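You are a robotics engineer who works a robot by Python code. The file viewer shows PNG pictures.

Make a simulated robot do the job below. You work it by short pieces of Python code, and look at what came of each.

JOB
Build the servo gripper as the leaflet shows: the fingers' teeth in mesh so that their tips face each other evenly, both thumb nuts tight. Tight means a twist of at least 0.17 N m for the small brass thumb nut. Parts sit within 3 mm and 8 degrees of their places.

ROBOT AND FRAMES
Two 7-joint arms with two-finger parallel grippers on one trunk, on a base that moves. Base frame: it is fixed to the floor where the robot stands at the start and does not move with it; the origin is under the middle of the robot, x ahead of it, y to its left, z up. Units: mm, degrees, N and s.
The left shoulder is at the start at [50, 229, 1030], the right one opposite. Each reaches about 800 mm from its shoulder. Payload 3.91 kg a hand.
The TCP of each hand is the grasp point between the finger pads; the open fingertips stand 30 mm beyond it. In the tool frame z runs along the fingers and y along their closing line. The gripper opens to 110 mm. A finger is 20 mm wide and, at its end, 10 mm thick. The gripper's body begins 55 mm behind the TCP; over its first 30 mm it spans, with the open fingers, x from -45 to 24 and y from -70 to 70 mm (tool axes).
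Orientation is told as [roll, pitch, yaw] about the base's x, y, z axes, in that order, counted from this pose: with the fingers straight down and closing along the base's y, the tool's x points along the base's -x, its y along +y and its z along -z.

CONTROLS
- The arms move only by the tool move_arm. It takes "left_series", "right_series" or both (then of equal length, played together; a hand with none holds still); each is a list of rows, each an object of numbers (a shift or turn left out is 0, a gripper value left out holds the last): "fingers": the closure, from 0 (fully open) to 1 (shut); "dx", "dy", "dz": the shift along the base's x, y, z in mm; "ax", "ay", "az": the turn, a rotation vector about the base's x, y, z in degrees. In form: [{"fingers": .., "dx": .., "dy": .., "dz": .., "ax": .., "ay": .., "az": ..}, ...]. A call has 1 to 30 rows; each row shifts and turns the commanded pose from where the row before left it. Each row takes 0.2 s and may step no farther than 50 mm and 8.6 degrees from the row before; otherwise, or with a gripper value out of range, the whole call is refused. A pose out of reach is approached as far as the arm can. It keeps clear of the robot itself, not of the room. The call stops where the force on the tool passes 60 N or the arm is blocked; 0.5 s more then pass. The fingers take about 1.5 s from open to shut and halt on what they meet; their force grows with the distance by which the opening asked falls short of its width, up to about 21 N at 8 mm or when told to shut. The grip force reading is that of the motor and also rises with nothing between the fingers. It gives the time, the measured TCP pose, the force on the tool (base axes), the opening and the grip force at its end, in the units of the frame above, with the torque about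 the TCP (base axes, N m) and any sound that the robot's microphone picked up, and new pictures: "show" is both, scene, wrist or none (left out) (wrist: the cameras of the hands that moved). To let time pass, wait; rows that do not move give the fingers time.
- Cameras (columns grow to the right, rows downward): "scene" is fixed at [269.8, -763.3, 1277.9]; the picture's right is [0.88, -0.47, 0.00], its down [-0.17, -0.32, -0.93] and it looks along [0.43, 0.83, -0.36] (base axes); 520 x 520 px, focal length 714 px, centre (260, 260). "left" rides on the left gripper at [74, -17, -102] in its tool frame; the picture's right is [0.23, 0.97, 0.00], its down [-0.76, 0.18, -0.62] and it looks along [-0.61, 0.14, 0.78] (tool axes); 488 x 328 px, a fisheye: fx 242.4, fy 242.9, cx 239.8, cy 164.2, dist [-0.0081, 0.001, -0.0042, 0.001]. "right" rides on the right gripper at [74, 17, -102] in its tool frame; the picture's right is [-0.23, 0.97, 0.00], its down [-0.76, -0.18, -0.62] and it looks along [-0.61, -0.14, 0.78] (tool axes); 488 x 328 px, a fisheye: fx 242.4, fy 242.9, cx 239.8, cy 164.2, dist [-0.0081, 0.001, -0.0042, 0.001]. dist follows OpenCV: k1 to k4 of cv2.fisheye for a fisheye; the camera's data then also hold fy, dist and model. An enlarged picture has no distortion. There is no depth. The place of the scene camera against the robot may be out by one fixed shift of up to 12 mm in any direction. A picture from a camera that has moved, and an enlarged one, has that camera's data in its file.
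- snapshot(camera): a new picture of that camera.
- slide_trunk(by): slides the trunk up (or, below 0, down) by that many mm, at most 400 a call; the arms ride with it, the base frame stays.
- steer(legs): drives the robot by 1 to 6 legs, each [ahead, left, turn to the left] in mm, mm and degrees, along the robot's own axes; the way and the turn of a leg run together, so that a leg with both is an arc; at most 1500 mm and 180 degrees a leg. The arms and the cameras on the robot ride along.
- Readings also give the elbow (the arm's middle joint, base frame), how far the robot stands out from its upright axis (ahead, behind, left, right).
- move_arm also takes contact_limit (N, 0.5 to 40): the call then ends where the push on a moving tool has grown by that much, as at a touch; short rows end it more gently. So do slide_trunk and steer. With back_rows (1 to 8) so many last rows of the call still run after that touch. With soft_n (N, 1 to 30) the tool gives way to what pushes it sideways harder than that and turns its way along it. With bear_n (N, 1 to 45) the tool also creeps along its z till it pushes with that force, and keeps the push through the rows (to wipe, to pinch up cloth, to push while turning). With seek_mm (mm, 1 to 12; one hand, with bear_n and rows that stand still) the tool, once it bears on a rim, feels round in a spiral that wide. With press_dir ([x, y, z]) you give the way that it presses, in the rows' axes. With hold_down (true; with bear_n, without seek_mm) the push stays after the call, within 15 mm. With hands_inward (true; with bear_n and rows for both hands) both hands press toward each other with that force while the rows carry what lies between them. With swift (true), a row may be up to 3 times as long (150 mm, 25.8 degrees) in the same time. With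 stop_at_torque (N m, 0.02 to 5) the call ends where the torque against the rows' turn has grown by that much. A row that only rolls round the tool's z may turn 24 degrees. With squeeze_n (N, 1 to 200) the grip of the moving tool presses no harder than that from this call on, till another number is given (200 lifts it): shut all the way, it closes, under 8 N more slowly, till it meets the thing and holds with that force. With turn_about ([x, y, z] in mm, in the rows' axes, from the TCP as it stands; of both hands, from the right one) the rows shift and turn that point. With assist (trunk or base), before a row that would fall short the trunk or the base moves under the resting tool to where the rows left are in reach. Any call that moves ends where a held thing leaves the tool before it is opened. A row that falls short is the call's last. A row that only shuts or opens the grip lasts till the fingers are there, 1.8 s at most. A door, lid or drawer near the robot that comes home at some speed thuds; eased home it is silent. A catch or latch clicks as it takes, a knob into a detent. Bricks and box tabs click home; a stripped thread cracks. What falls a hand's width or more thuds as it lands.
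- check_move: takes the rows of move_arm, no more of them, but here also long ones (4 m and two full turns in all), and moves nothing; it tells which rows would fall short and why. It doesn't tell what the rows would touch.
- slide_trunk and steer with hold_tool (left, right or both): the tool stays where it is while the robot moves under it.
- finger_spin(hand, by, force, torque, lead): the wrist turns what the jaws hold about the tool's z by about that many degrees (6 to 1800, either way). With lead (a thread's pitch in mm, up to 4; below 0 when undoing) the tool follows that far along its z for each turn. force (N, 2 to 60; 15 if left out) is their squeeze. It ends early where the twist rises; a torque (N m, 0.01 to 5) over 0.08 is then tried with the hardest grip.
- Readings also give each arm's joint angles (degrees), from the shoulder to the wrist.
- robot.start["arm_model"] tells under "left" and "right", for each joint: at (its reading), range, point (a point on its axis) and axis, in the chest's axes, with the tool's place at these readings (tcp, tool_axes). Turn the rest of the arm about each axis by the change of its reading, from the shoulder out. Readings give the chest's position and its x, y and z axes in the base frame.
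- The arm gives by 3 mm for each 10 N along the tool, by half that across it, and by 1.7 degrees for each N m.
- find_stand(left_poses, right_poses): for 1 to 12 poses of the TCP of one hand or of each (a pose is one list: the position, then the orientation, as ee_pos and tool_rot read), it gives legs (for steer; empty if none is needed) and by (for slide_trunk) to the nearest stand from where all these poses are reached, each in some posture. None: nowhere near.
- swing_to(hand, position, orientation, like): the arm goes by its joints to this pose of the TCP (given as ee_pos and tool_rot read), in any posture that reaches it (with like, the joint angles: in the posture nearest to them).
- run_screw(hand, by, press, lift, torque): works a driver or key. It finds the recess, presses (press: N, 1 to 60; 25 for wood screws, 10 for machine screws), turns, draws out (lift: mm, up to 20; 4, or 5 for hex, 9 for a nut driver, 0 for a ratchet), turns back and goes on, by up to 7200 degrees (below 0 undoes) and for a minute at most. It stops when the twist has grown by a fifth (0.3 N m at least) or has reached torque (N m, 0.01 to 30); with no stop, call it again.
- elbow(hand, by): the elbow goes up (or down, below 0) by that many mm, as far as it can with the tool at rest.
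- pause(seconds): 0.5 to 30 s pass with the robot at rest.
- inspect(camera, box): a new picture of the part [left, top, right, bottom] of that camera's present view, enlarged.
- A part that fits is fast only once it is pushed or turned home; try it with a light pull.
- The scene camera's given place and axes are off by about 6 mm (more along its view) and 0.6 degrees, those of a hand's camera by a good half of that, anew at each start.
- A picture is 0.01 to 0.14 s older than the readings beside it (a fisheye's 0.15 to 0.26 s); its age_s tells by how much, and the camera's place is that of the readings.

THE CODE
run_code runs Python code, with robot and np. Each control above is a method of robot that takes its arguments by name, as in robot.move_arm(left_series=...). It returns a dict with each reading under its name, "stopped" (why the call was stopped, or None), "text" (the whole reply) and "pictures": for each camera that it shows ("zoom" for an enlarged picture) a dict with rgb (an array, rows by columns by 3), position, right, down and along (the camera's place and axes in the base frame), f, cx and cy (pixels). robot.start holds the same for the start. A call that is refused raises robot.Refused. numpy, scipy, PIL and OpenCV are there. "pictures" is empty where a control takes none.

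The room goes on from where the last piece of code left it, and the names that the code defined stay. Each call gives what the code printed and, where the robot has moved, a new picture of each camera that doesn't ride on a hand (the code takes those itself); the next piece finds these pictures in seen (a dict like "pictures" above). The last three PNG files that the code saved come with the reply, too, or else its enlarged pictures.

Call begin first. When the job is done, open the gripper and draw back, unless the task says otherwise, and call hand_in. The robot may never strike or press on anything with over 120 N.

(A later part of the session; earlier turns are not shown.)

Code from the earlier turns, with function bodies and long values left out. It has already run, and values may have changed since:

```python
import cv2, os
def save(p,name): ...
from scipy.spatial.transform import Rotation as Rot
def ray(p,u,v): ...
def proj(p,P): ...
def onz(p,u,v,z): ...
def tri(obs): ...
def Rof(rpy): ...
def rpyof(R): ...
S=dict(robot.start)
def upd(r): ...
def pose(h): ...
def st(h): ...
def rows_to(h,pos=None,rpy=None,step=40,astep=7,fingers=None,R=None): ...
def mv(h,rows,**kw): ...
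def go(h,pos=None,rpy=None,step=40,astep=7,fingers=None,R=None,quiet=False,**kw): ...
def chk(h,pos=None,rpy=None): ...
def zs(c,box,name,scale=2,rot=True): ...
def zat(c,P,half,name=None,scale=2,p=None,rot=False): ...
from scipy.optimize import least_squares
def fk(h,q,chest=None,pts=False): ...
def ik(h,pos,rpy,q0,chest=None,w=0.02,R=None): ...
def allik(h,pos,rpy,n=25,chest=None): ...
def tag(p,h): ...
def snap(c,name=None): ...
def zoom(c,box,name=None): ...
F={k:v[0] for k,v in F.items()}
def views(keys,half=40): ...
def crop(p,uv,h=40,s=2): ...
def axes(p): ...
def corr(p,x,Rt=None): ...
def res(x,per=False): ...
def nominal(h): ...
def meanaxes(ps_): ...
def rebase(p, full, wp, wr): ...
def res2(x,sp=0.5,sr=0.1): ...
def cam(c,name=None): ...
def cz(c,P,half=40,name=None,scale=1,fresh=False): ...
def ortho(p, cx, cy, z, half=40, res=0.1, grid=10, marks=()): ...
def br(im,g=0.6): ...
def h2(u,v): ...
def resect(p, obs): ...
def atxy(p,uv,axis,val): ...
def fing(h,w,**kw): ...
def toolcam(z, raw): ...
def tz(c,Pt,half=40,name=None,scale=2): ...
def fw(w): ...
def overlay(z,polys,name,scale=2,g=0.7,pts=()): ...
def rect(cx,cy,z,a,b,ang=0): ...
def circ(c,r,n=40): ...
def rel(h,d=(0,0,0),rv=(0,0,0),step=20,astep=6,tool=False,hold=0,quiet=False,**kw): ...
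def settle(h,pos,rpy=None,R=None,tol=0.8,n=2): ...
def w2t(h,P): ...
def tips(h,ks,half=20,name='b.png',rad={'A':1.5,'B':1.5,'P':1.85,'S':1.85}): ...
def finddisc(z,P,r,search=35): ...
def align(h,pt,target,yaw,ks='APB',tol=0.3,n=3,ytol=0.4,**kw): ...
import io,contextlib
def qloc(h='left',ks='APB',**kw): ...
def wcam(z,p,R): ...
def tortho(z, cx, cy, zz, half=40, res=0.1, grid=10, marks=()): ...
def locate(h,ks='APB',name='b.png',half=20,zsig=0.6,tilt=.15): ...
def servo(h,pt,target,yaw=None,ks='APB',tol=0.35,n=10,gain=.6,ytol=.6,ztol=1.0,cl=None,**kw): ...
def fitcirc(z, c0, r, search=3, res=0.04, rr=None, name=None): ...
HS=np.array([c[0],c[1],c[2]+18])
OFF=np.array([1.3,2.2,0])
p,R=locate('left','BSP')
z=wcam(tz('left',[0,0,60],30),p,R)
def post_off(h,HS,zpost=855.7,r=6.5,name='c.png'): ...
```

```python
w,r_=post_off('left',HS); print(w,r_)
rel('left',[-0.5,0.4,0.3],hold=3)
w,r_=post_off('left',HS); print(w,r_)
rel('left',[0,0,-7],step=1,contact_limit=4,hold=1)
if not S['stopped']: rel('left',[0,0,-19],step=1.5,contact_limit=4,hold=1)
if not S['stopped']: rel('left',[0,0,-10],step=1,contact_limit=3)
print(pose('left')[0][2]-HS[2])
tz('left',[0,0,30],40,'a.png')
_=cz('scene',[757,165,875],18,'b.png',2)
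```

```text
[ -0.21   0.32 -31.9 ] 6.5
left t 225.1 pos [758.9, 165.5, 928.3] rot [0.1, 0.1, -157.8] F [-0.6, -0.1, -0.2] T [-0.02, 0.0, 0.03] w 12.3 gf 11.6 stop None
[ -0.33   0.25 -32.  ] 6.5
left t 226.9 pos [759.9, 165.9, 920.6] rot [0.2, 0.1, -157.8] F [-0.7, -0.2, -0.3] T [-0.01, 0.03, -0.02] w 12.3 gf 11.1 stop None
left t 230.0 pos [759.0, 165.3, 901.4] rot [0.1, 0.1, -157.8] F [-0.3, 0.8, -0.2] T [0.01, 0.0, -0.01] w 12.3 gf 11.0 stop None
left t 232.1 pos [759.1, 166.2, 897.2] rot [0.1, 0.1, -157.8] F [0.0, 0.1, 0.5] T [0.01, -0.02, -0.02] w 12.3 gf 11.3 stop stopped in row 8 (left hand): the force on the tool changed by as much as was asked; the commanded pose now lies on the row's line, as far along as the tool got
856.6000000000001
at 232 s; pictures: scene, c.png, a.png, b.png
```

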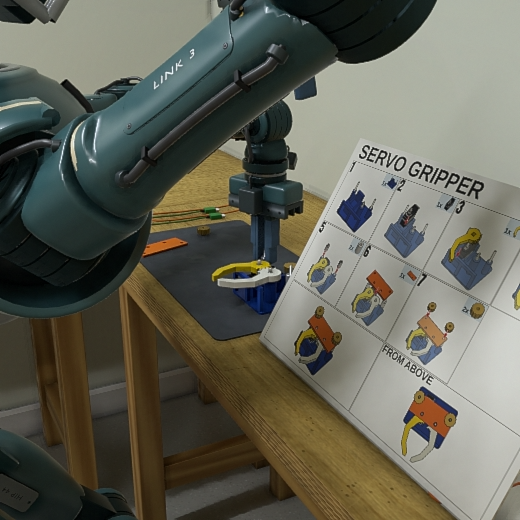

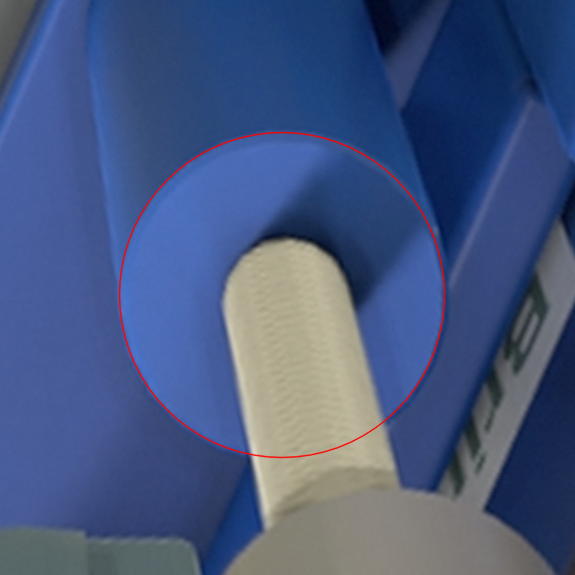

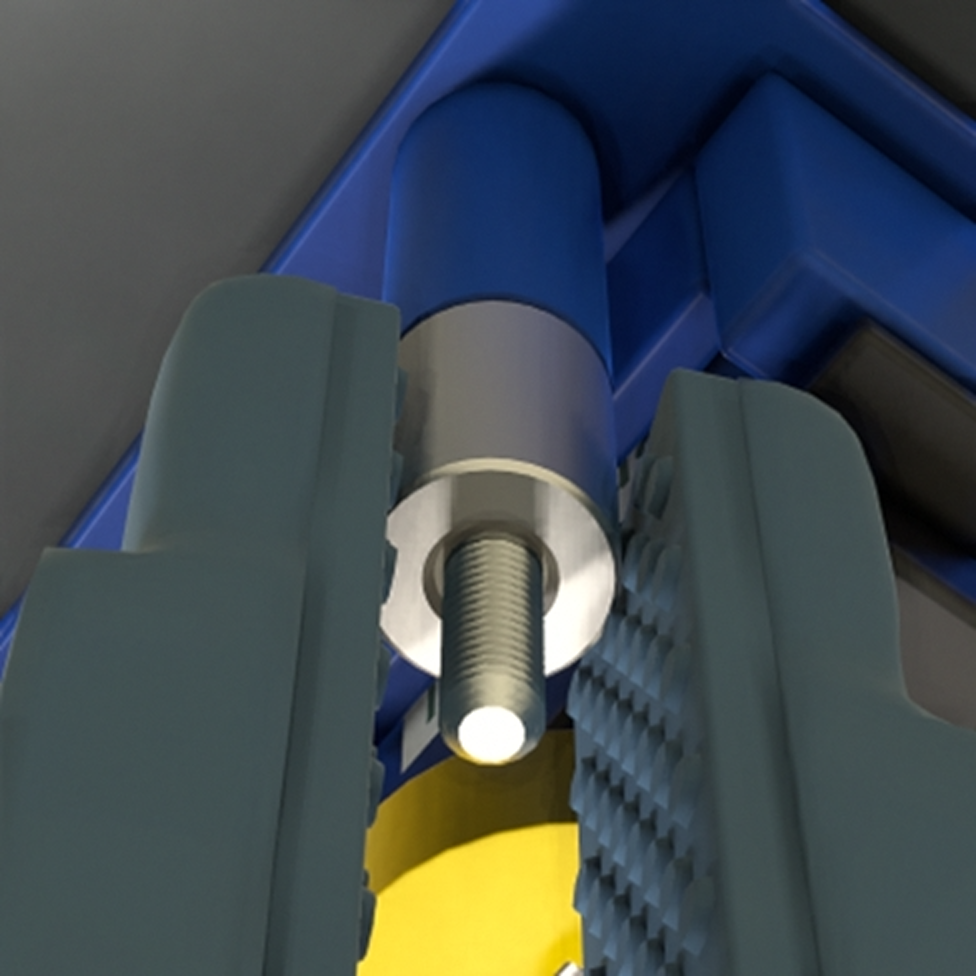

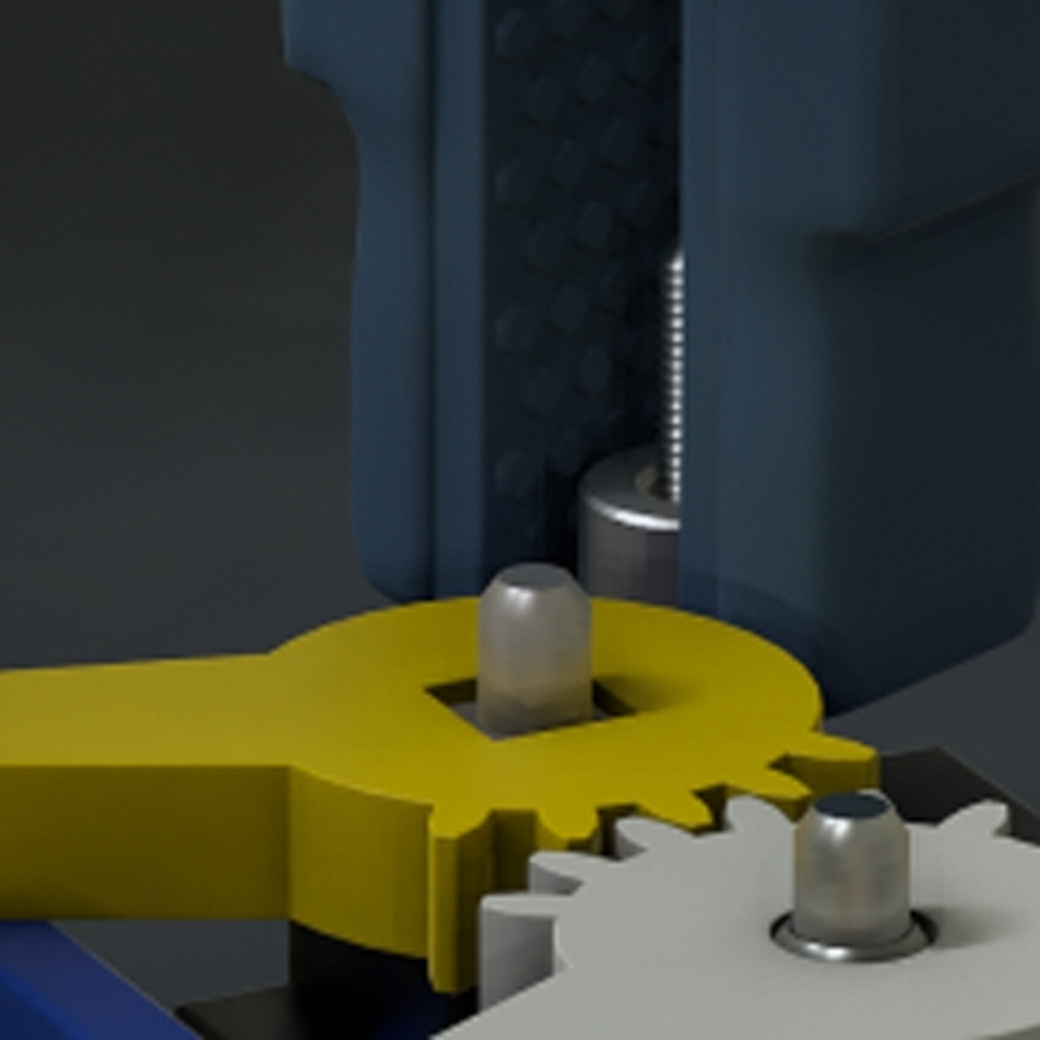

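```python
r=mv('left',[{'fingers':fw(19.5)}]); st('left')
rel('left',[0,0,28],step=4); rel('left',[0,0,15],step=10,hold=1)
mv('left',[{'fingers':fw(44)}])
go('left',[746.5,125.5,940],[0,0,235],step=20); go('left',[746.5,125.5,930],[0,0,269],step=20)
settle('left',[746.5,125.5,925],[0,0,269]); upd(robot.pause(seconds=.7)); print(S['left_joint angles'])
cam('left','a.png')
p,R=locate('left','ABSP')
zref=wcam(tz('left',(np.array([690,135,872])-p)@R,60),p,R)
save(ortho(zref,690,130,872.2,50,.1),'c.png')
```

```text
left t 232.8 pos [759.1, 166.2, 897.1] rot [0.1, 0.1, -157.8] F [0.2, 0.7, 0.8] T [0.0, 0.0, -0.02] w 21.8 gf 0.1 stop None
left t 234.5 pos [759.7, 166.6, 924.1] rot [0.2, 0.1, -157.8] F [0.0, 0.3, 0.0] T [0.02, 0.0, -0.01] w 20.0 gf 0.0 stop None
left t 235.3 pos [759.7, 165.8, 940.8] rot [0.2, 0.2, -157.8] F [-0.4, 0.7, -0.1] T [-0.01, 0.0, -0.02] w 20.0 gf 0.0 stop None
left t 237.6 pos [746.4, 124.4, 940.9] rot [-0.4, 0.2, -124.8] F [0.1, 0.0, -0.1] T [0.02, 0.0, -0.01] w 44.0 gf 0.2 stop None
left t 238.9 pos [746.6, 125.7, 929.7] rot [0.0, -0.3, -90.9] F [0.2, 0.3, 0.6] T [-0.03, -0.04, -0.01] w 44.0 gf 0.2 stop None
left t 240.4 pos [746.1, 127.2, 925.5] rot [-0.2, 0.1, -91.3] F [-0.2, 1.1, -0.2] T [0.0, -0.02, 0.03] w 44.0 gf 0.1 stop None
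[87.0, 28.7, -82.8, 104.6, -91.0, 96.3, 164.5]
located [743.52 123.91 924.7 ] [ -0.11   0.15 -91.24] d [-1.38 -1.19 -0.9 ] res px [-0.4  0.5 -0.5 -0.9  0.8  0. ]
at 241 s; pictures: scene, a.png, b.png, c.png
```

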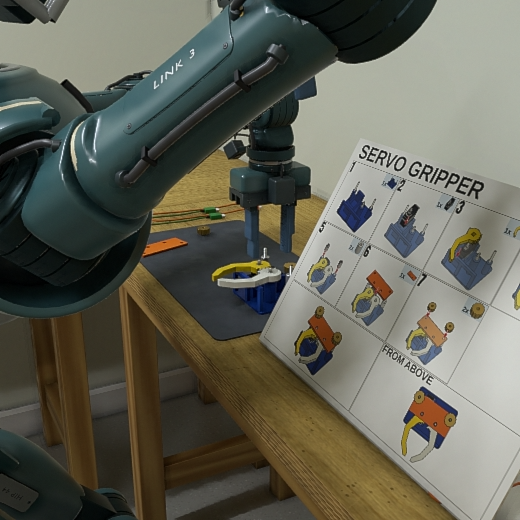

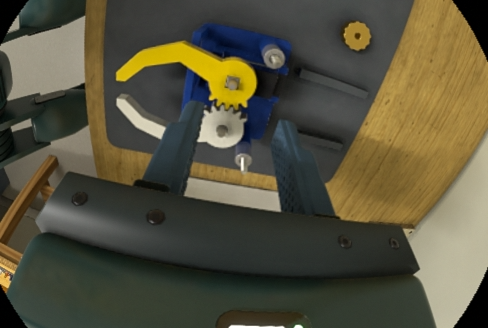

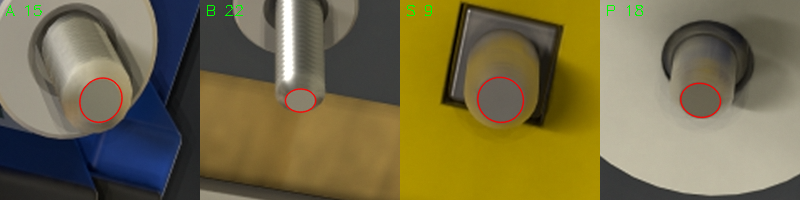

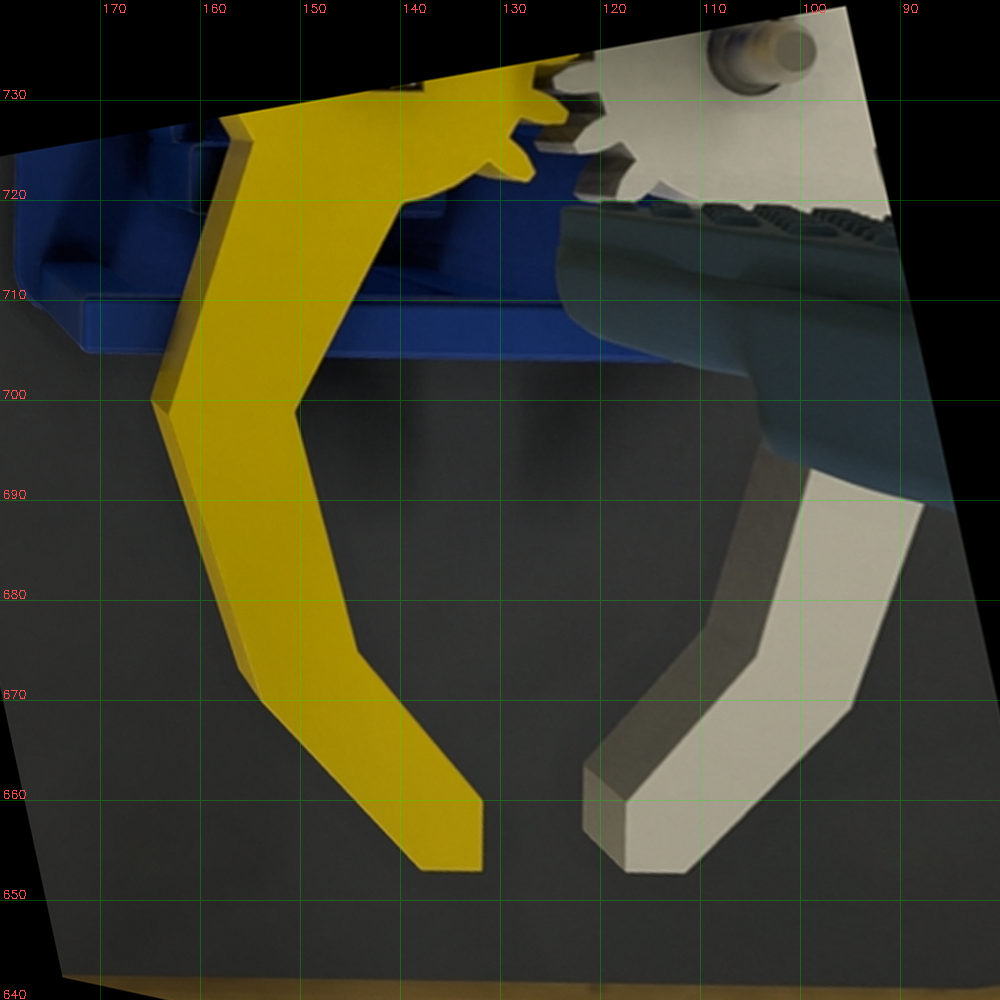

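```python
REF={}
def ref_add(h,p,R,k,P,half=6):
    P=np.array(P,float); z=wcam(tz(h,(P-p)@R,25),p,R); REF[k]=(P,half,ortho(z,P[0],P[1],P[2],half,.05,grid=0))
def locate_t(h,ks,name='b.png',search=4,zsig=.6,tilt=.15):
    p0,Rm=pose(h); p0=p0-OFF; obs=[]; ims=[]
    for k in ks:
        P,half,T=REF[k]; z=tz(h,(P-p0)@Rm,25); zw=wcam(z,p0,Rm)
        I=ortho(zw,P[0],P[1],P[2],half+search,.05,grid=0)
        def gm(a):
            g=cv2.GaussianBlur(a.astype(np.float32),(0,0),2); return np.sqrt(np.sqrt((cv2.Sobel(g,cv2.CV_32F,1,0)**2+cv2.Sobel(g,cv2.CV_32F,0,1)**2).sum(2)))
        M=cv2.matchTemplate(gm(I),gm(T),cv2.TM_CCOEFF_NORMED); _,sc,_,(j,i)=cv2.minMaxLoc(M)
        Q=P+[search-i*.05,search-j*.05,0]
        if sc>.55: obs.append((z,P,proj(zw,Q)[0]))
        im=cv2.resize(cv2.addWeighted(I[i:i+T.shape[0],j:j+T.shape[1]],.5,T,.5,0),(200,200)); cv2.putText(im,'%s %.2f'%(k,sc),(5,15),0,.5,(0,255,0),1); ims.append(im)
    def f(x):
        R=Rot.from_rotvec(np.radians(x[3:])).as_matrix()@Rm
        return np.r_[np.concatenate([proj(z,(P-p0-x[:3])@R)[0]-uv for z,P,uv in obs])/1.2,x[:2]/2.5,x[2]/zsig,x[3:5]/tilt,x[5]/.8]
    s=least_squares(f,np.zeros(6)); R=Rot.from_rotvec(np.radians(s.x[3:])).as_matrix()@Rm
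    if name: save(np.hstack(ims),name)
    print('located',p0+s.x[:3],rpyof(R),'d',s.x[:3],'res px',(s.fun[:2*len(obs)]*1.2).round(1))
    return p0+s.x[:3],R
OFF=np.array([2.2,2.6,0])
zn=wcam(tz('left',(np.array([825,196,835.9])-p)@R,25),p,R); save(ortho(zn,825,196,835.9,20,.05,grid=5),'a.png')
ref_add('left',p,R,'yt',[656,135,872.2],7); ref_add('left',p,R,'wt',[656,114,872.2],7); ref_add('left',p,R,'yb',[699,150.5,872.2],4); ref_add('left',p,R,'yo',[699,163.3,872.2],5); ref_add('left',p,R,'n',[824.6,196,835.9],15)
_=locate_t('left',list(REF))
go('left',[720,250,950],[0,0,230],step=30)
go('left',[668,408,930],[0,0,194],step=30,fingers=fw(64)); upd(robot.pause(seconds=1))
zc=pose('left')[0][2]
zt=tz('left',[5,0,zc-827.2],80)
save(tortho(zt,0,0,zc-827.2,60,.12),'c.png')
```

```text
located [743.53 123.95 924.85] [ -0.09   0.1  -91.27] d [-0.47 -0.75 -0.75] res px [-0.1 -0.4  0.3 -0.2  0.3  0.1 -0.3  0.4 -0.3 -0.2]
left t 242.7 pos [718.8, 249.4, 950.1] rot [0.0, -0.3, -129.9] F [-0.5, 0.4, 0.3] T [0.02, -0.03, 0.03] w 44.0 gf 0.0 stop None
left t 244.3 pos [669.3, 408.2, 927.8] rot [0.3, 0.1, -165.7] F [-0.2, 0.4, 0.4] T [-0.01, -0.02, 0.02] w 63.7 gf 0.1 stop None
at 245 s; pictures: scene, a.png, b.png, c.png
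```

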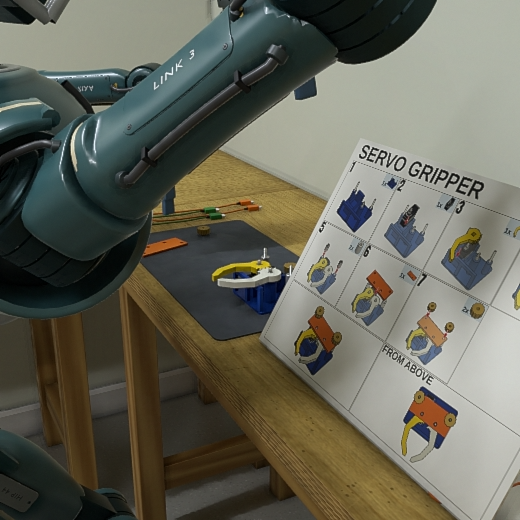

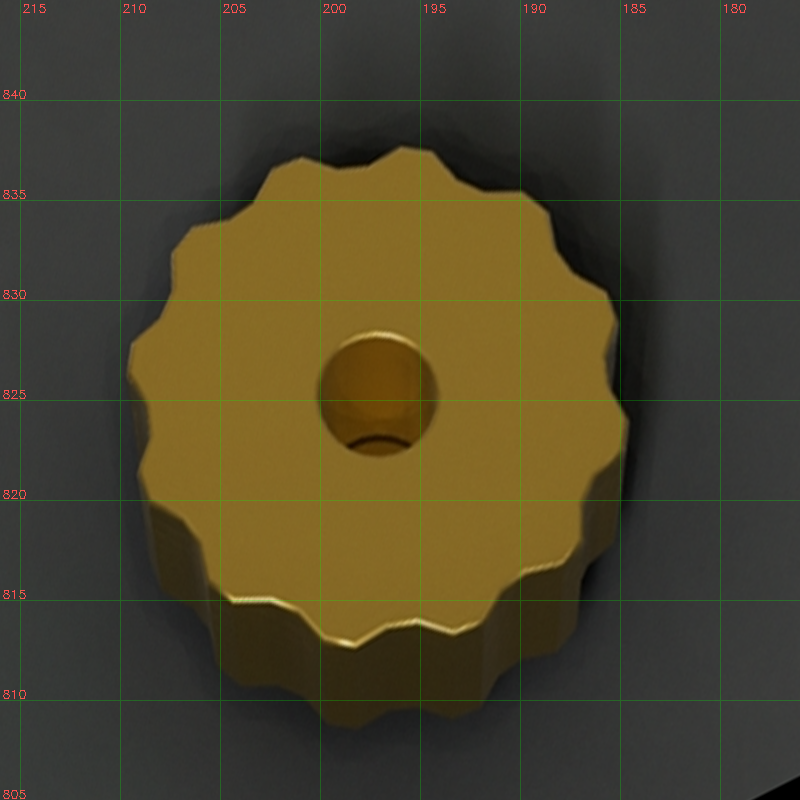

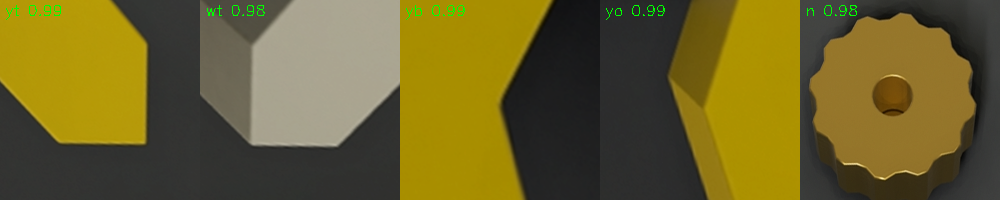

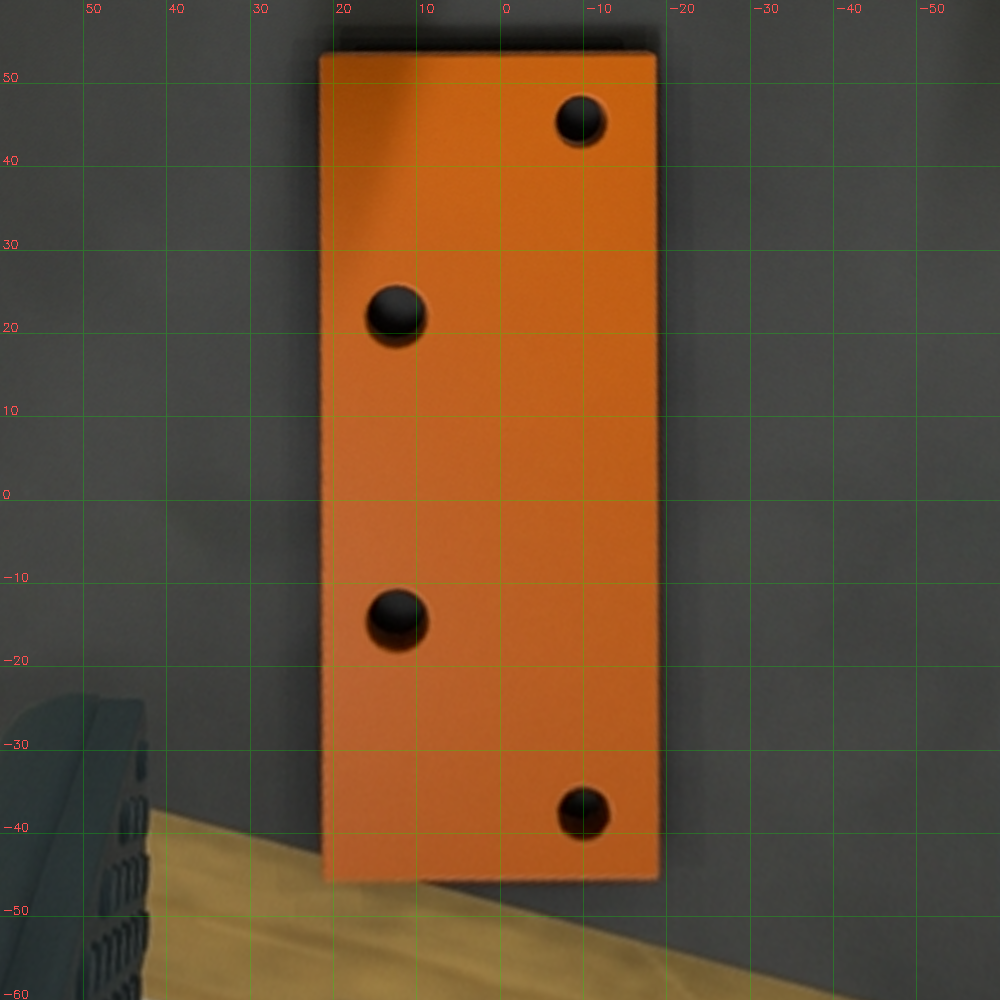

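```python
mv('left',[{'fingers':fw(54)}])
rel('left',[3.8,-1.4,zc-864],[0,0,0.2],tool=True,step=10,hold=2)
rel('left',[0,0,-15],step=1,contact_limit=2)
zc=pose('left')[0][2]
rel('left',[0,0,0.4],hold=2); zc=pose('left')[0][2]
zt=tz('left',[10,0,zc-827.2],95)
save(tortho(zt,0,0,zc-827.2,60,.12),'a.png')
```

```text
left t 247.7 pos [674.1, 409.2, 865.6] rot [0.2, 0.1, -165.6] F [0.6, 0.4, 0.3] T [0.01, 0.03, 0.01] w 53.9 gf 0.0 stop None
left t 251.1 pos [673.2, 409.1, 852.5] rot [0.2, 0.1, -165.6] F [0.9, -0.6, 0.9] T [-0.02, 0.0, -0.01] w 53.9 gf 0.1 stop stopped in row 14 (left hand): the force on the tool changed by as much as was asked; the commanded pose now lies on the row's line, as far along as the tool got
left t 251.7 pos [672.4, 408.6, 853.6] rot [0.2, 0.1, -165.6] F [-0.1, 0.1, -0.4] T [0.01, 0.01, 0.02] w 53.9 gf 0.2 stop None
at 252 s; pictures: scene, a.png
```

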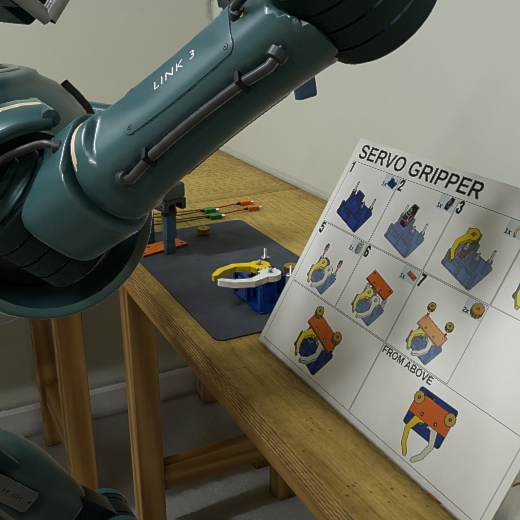

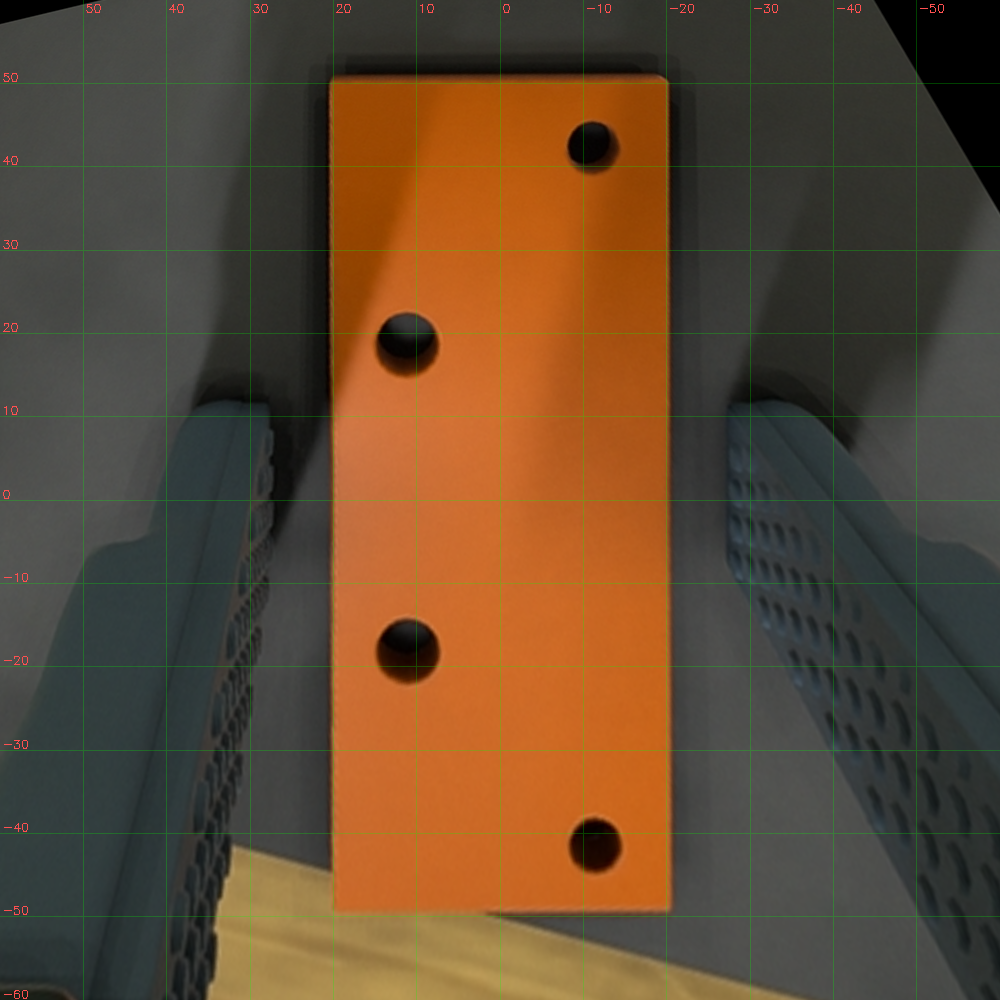

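```python
r=mv('left',[{'fingers':1.0}],squeeze_n=200); st('left')
upd(robot.pause(seconds=.5)); st('left'); zg=pose('left')[0][2]
rel('left',[0,0,12],step=3); rel('left',[0,0,45],step=10,hold=3)
def plate_holes(zt_=25.2,name='b.png'):
    out=[];ims=[]
    for c0,r in[((42,11.2),3.15),((-41,11.3),3.15),((18.6,-11.1),3.8),((-18,-11),3.8)]:
        c,r_,im=fitcirc(tz('left',[c0[0],c0[1],zt_],20),[c0[0],c0[1],zt_],r,search=2.5); out.append(c); ims.append(cv2.resize(im,(300,300))); print(c,r_)
    save(np.hstack(ims),name); return np.array(out)
PH=plate_holes(); print(np.linalg.norm(PH[0]-PH[1]),np.linalg.norm(PH[2]-PH[3]))
zt=tz('left',[10,0,25],95)
save(tortho(zt,0,0,25.2,60,.12),'a.png')
_=cz('scene',pose('left')[0]+[0,0,-28],45,'c.png',2)
```

```text
left t 252.8 pos [672.4, 408.5, 853.6] rot [0.2, 0.0, -165.6] F [-0.2, 0.1, 0.2] T [-0.01, -0.01, -0.02] w 39.0 gf 21.0 stop None
left t 253.3 pos [672.4, 408.5, 853.6] rot [0.2, 0.0, -165.6] F [0.7, 1.0, 0.4] T [-0.04, 0.04, 0.01] w 39.0 gf 20.6 stop None
left t 254.4 pos [671.9, 410.1, 866.7] rot [0.2, 0.1, -165.6] F [0.1, 0.6, -0.3] T [0.04, -0.02, 0.03] w 39.0 gf 21.0 stop None
left t 256.1 pos [670.9, 409.9, 910.2] rot [0.2, 0.1, -165.6] F [-0.9, 0.0, 0.6] T [-0.02, 0.0, 0.0] w 39.0 gf 20.9 stop None
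[42.79 11.33 25.2 ] 3.17
[-40.21  11.33  25.2 ] 3.29
[ 19.6  -10.76  25.2 ] 3.8200000000000003
[-16.96 -10.92  25.2 ] 4.0200000000000005
83.0 36.56035010773283
at 256 s; pictures: scene, b.png, a.png, c.png
```

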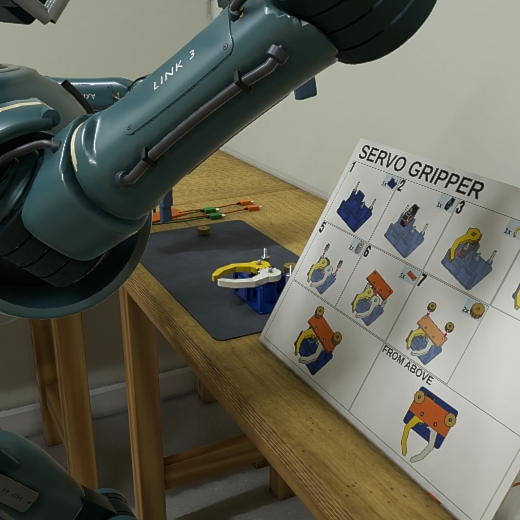

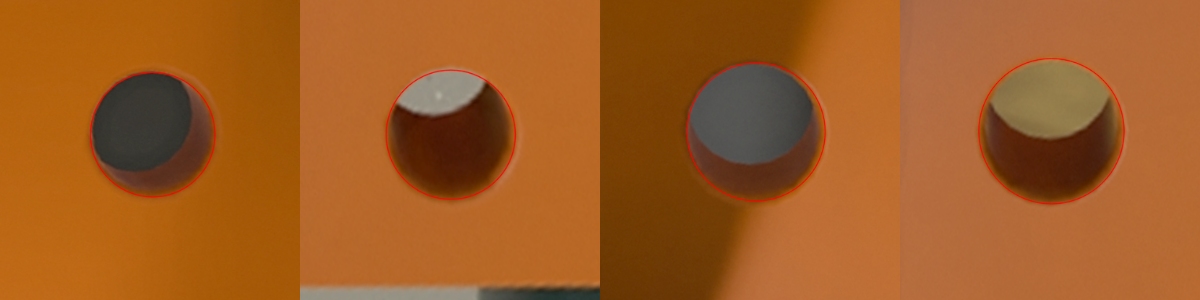

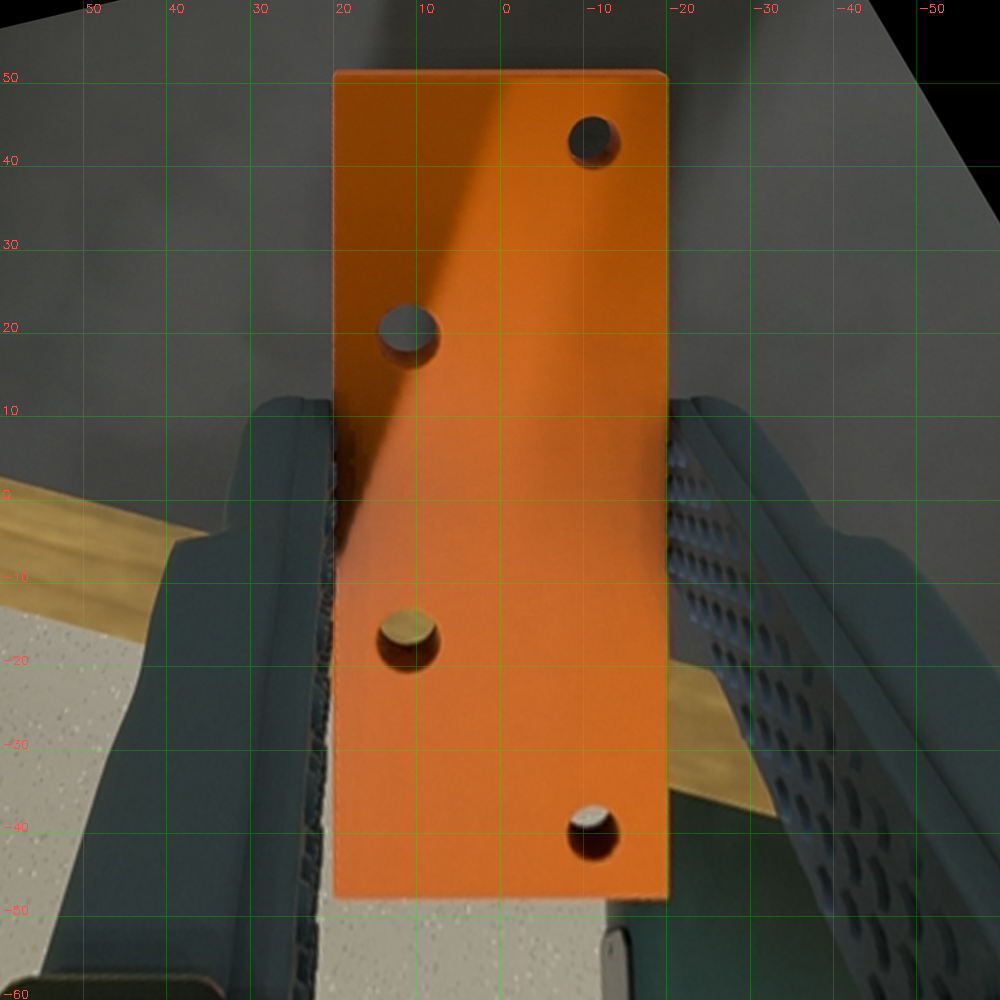

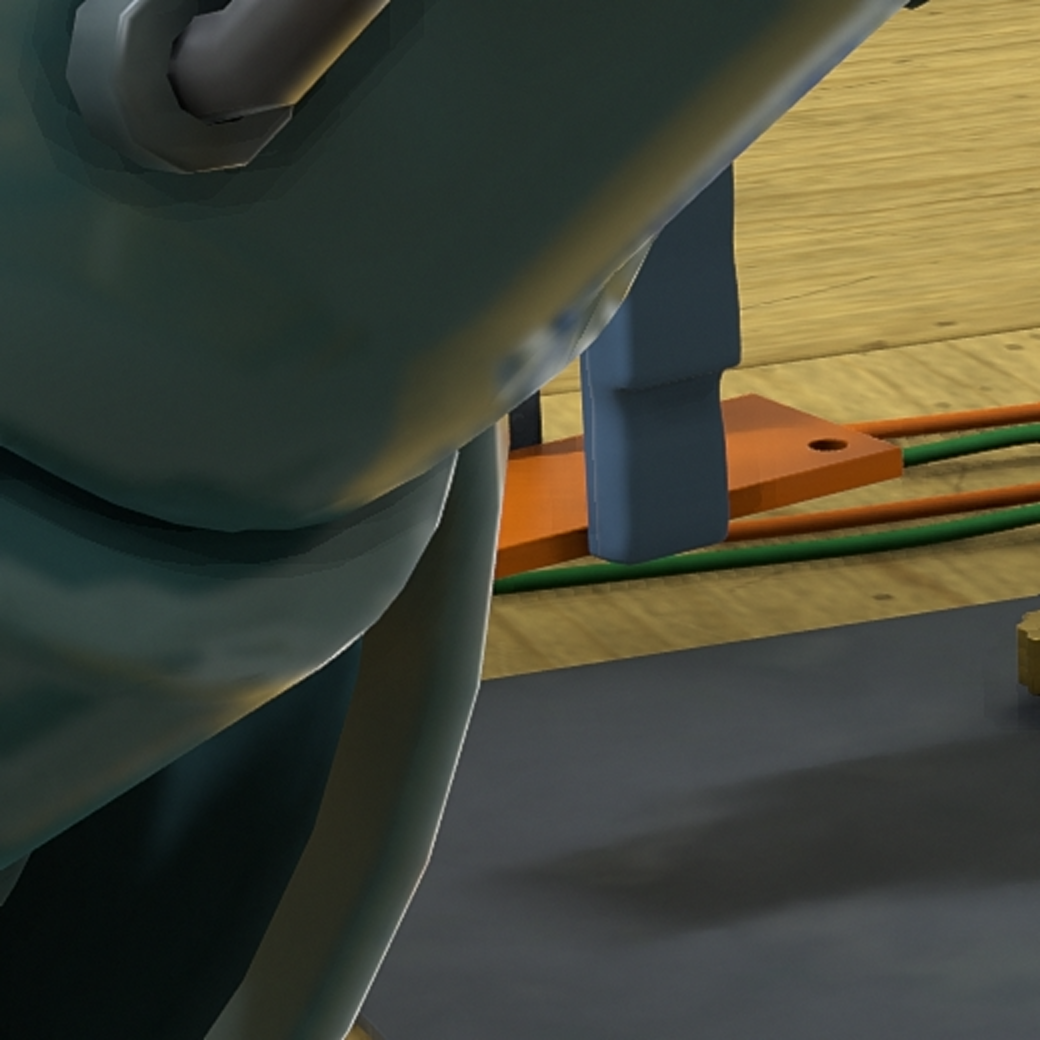

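```python
HP=np.array([1.5,11.25,29.7]); MID=(F['A']+F['B'])/2
Rt=Rof([0,0,269.0]); tgt=MID+OFF-Rt@HP
go('left',[690,380,945],[0,0,200],step=20)
go('left',[tgt[0],tgt[1]+60,945],[0,0,250],step=25,astep=5)
go('left',[tgt[0],tgt[1],940],R=Rt,step=15,astep=5)
settle('left',[tgt[0],tgt[1],927],R=Rt); upd(robot.pause(seconds=.5)); print(S['left_joint angles'])
cam('left','a.png')
p,R=locate_t('left',list(REF)); print(p+R@HP,MID)
```

```text
left t 257.2 pos [690.7, 378.5, 945.6] rot [-0.2, -0.1, -160.2] F [-0.3, -0.3, 0.1] T [0.01, -0.03, 0.03] w 39.0 gf 20.5 stop None
left t 259.9 pos [748.3, 184.6, 945.5] rot [0.0, 0.3, -110.0] F [0.2, 0.4, -0.1] T [0.02, -0.02, -0.02] w 39.0 gf 21.2 stop None
left t 261.4 pos [749.2, 125.8, 938.6] rot [0.1, -0.1, -90.8] F [0.4, 0.4, -0.3] T [0.01, 0.0, 0.02] w 39.0 gf 20.9 stop None
left t 262.6 pos [748.5, 125.8, 926.3] rot [0.0, 0.0, -91.5] F [0.0, -0.6, 0.7] T [0.02, 0.04, -0.01] w 39.0 gf 20.9 stop None
[84.5, 28.1, -79.7, 104.0, -92.9, 98.6, 164.0]
located [746.04 123.08 926.18] [  0.05   0.03 -91.45] d [-0.26 -0.12 -0.22] res px [-0.3 -0.7  0.6 -0.   0.4  0.5 -0.6  0.   0.  -0. ]
[757.35 124.31 896.49] [757.15 123.32 888.48]
at 263 s; pictures: scene, a.png, b.png
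```

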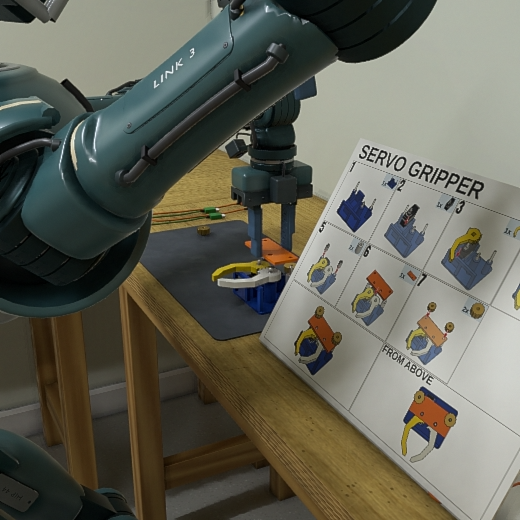

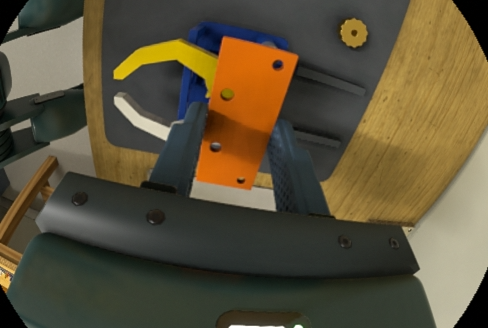

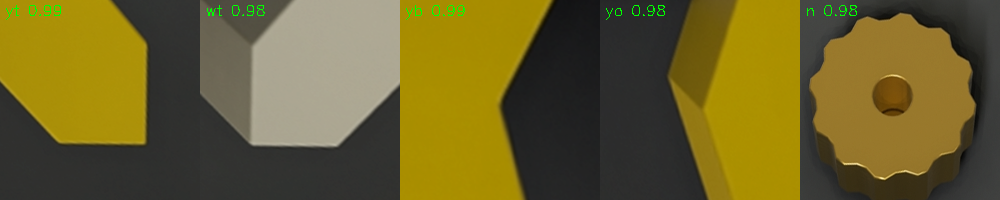

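```python
_loc=locate
def qloc(h='left',ks='APB',**kw):
    with contextlib.redirect_stdout(io.StringIO()):
        return (locate if isinstance(ks,str) else locate_t)(h,ks,**kw)
p,R=servo('left',HP,[757.15,123.32,890.3],269.02,ks=list(REF),tol=.4,ztol=1.0,ytol=.4,n=12)
PH=plate_holes(24.8,'a.png')
_=cz('scene',[750,123,888],34,'c.png',2)
```

```text
err [-0.2  -0.99 -6.19] 0.47 F [0.3, 0.8, -0.2]
  err [ 0.36 -0.18 -2.32] -0.07 F [0.2, 0.3, 0.3]
  err [ 0.37 -0.24 -0.06] -0.05 F [0.0, -0.5, -0.7]
  err [ 0.32 -0.24 -0.16] -0.05 F [0.0, 0.2, -0.4]
  err [ 0.33 -0.19 -0.12] -0.05 F [0.2, -0.1, -0.7]
[43.03 11.29 24.8 ] 3.11
[-39.53  11.23  24.8 ] 3.0300000000000002
[ 19.9  -10.98  24.8 ] 3.86
[-16.48 -10.86  24.8 ] 3.7800000000000002
at 267 s; pictures: scene, b.png, a.png, c.png
```

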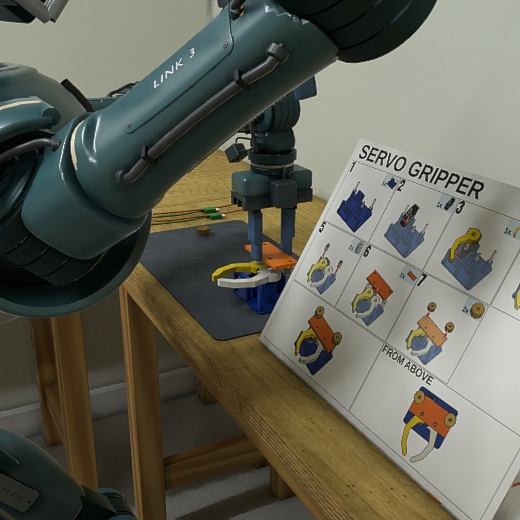

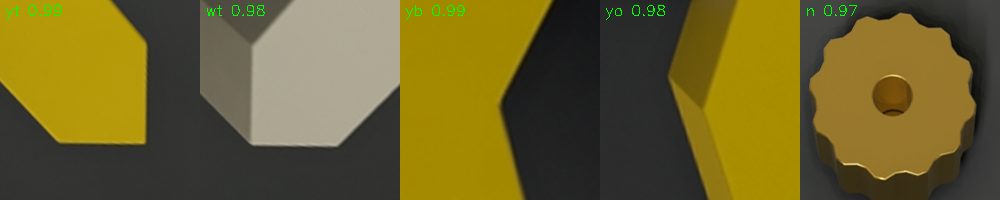

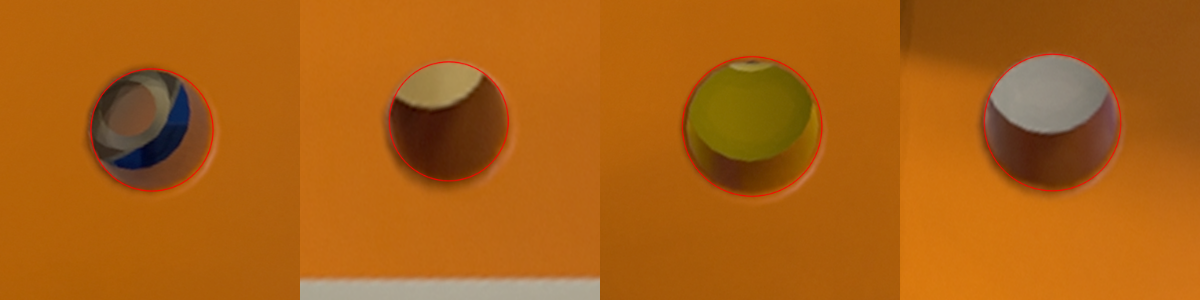

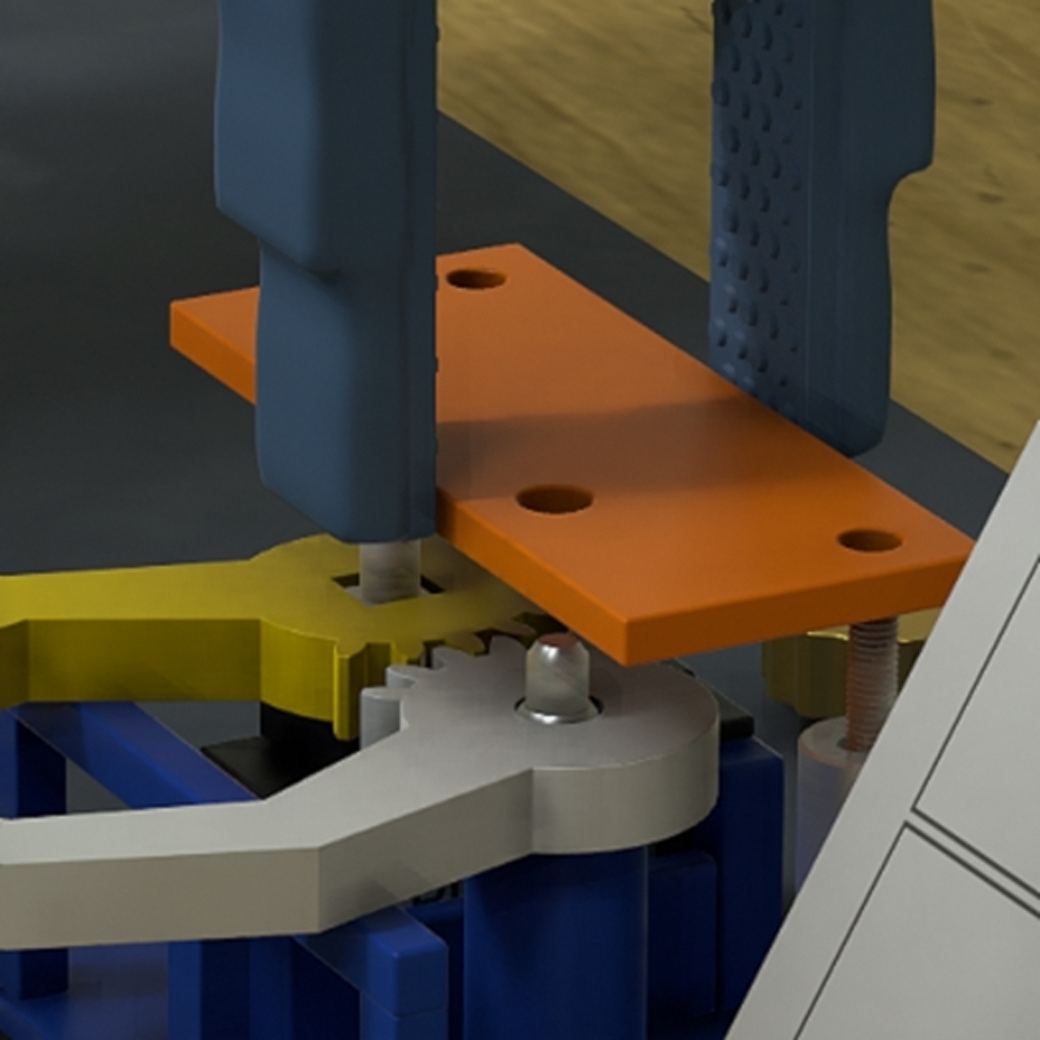

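```python
rel('left',[0.1,-0.2,-7.5],step=1,contact_limit=3,hold=1)
p,R=locate_t('left',list(REF)); c=p+R@HP; print(c)
PH=plate_holes(24.8,'a.png')
_=cz('scene',[750,123,884],34,'c.png',2)
```

```text
left t 268.9 pos [749.4, 125.4, 912.3] rot [0.2, 0.0, -90.9] F [-0.4, -0.8, -1.3] T [-0.01, -0.01, -0.01] w 39.0 gf 20.8 stop None
located [746.4  122.52 913.77] [  0.18   0.08 -90.91] d [-0.8  -0.28  1.47] res px [-0.9 -0.1  0.1  0.   0.8  0.4 -0.5 -0.1  0.5  0. ]
[757.77 123.88 884.11]
[42.97 11.21 24.8 ] 3.11
[-39.65  11.19  24.8 ] 3.09
[ 19.8  -11.06  24.8 ] 3.74
[-16.62 -10.98  24.8 ] 3.8000000000000003
at 269 s; pictures: scene, b.png, a.png, c.png
```

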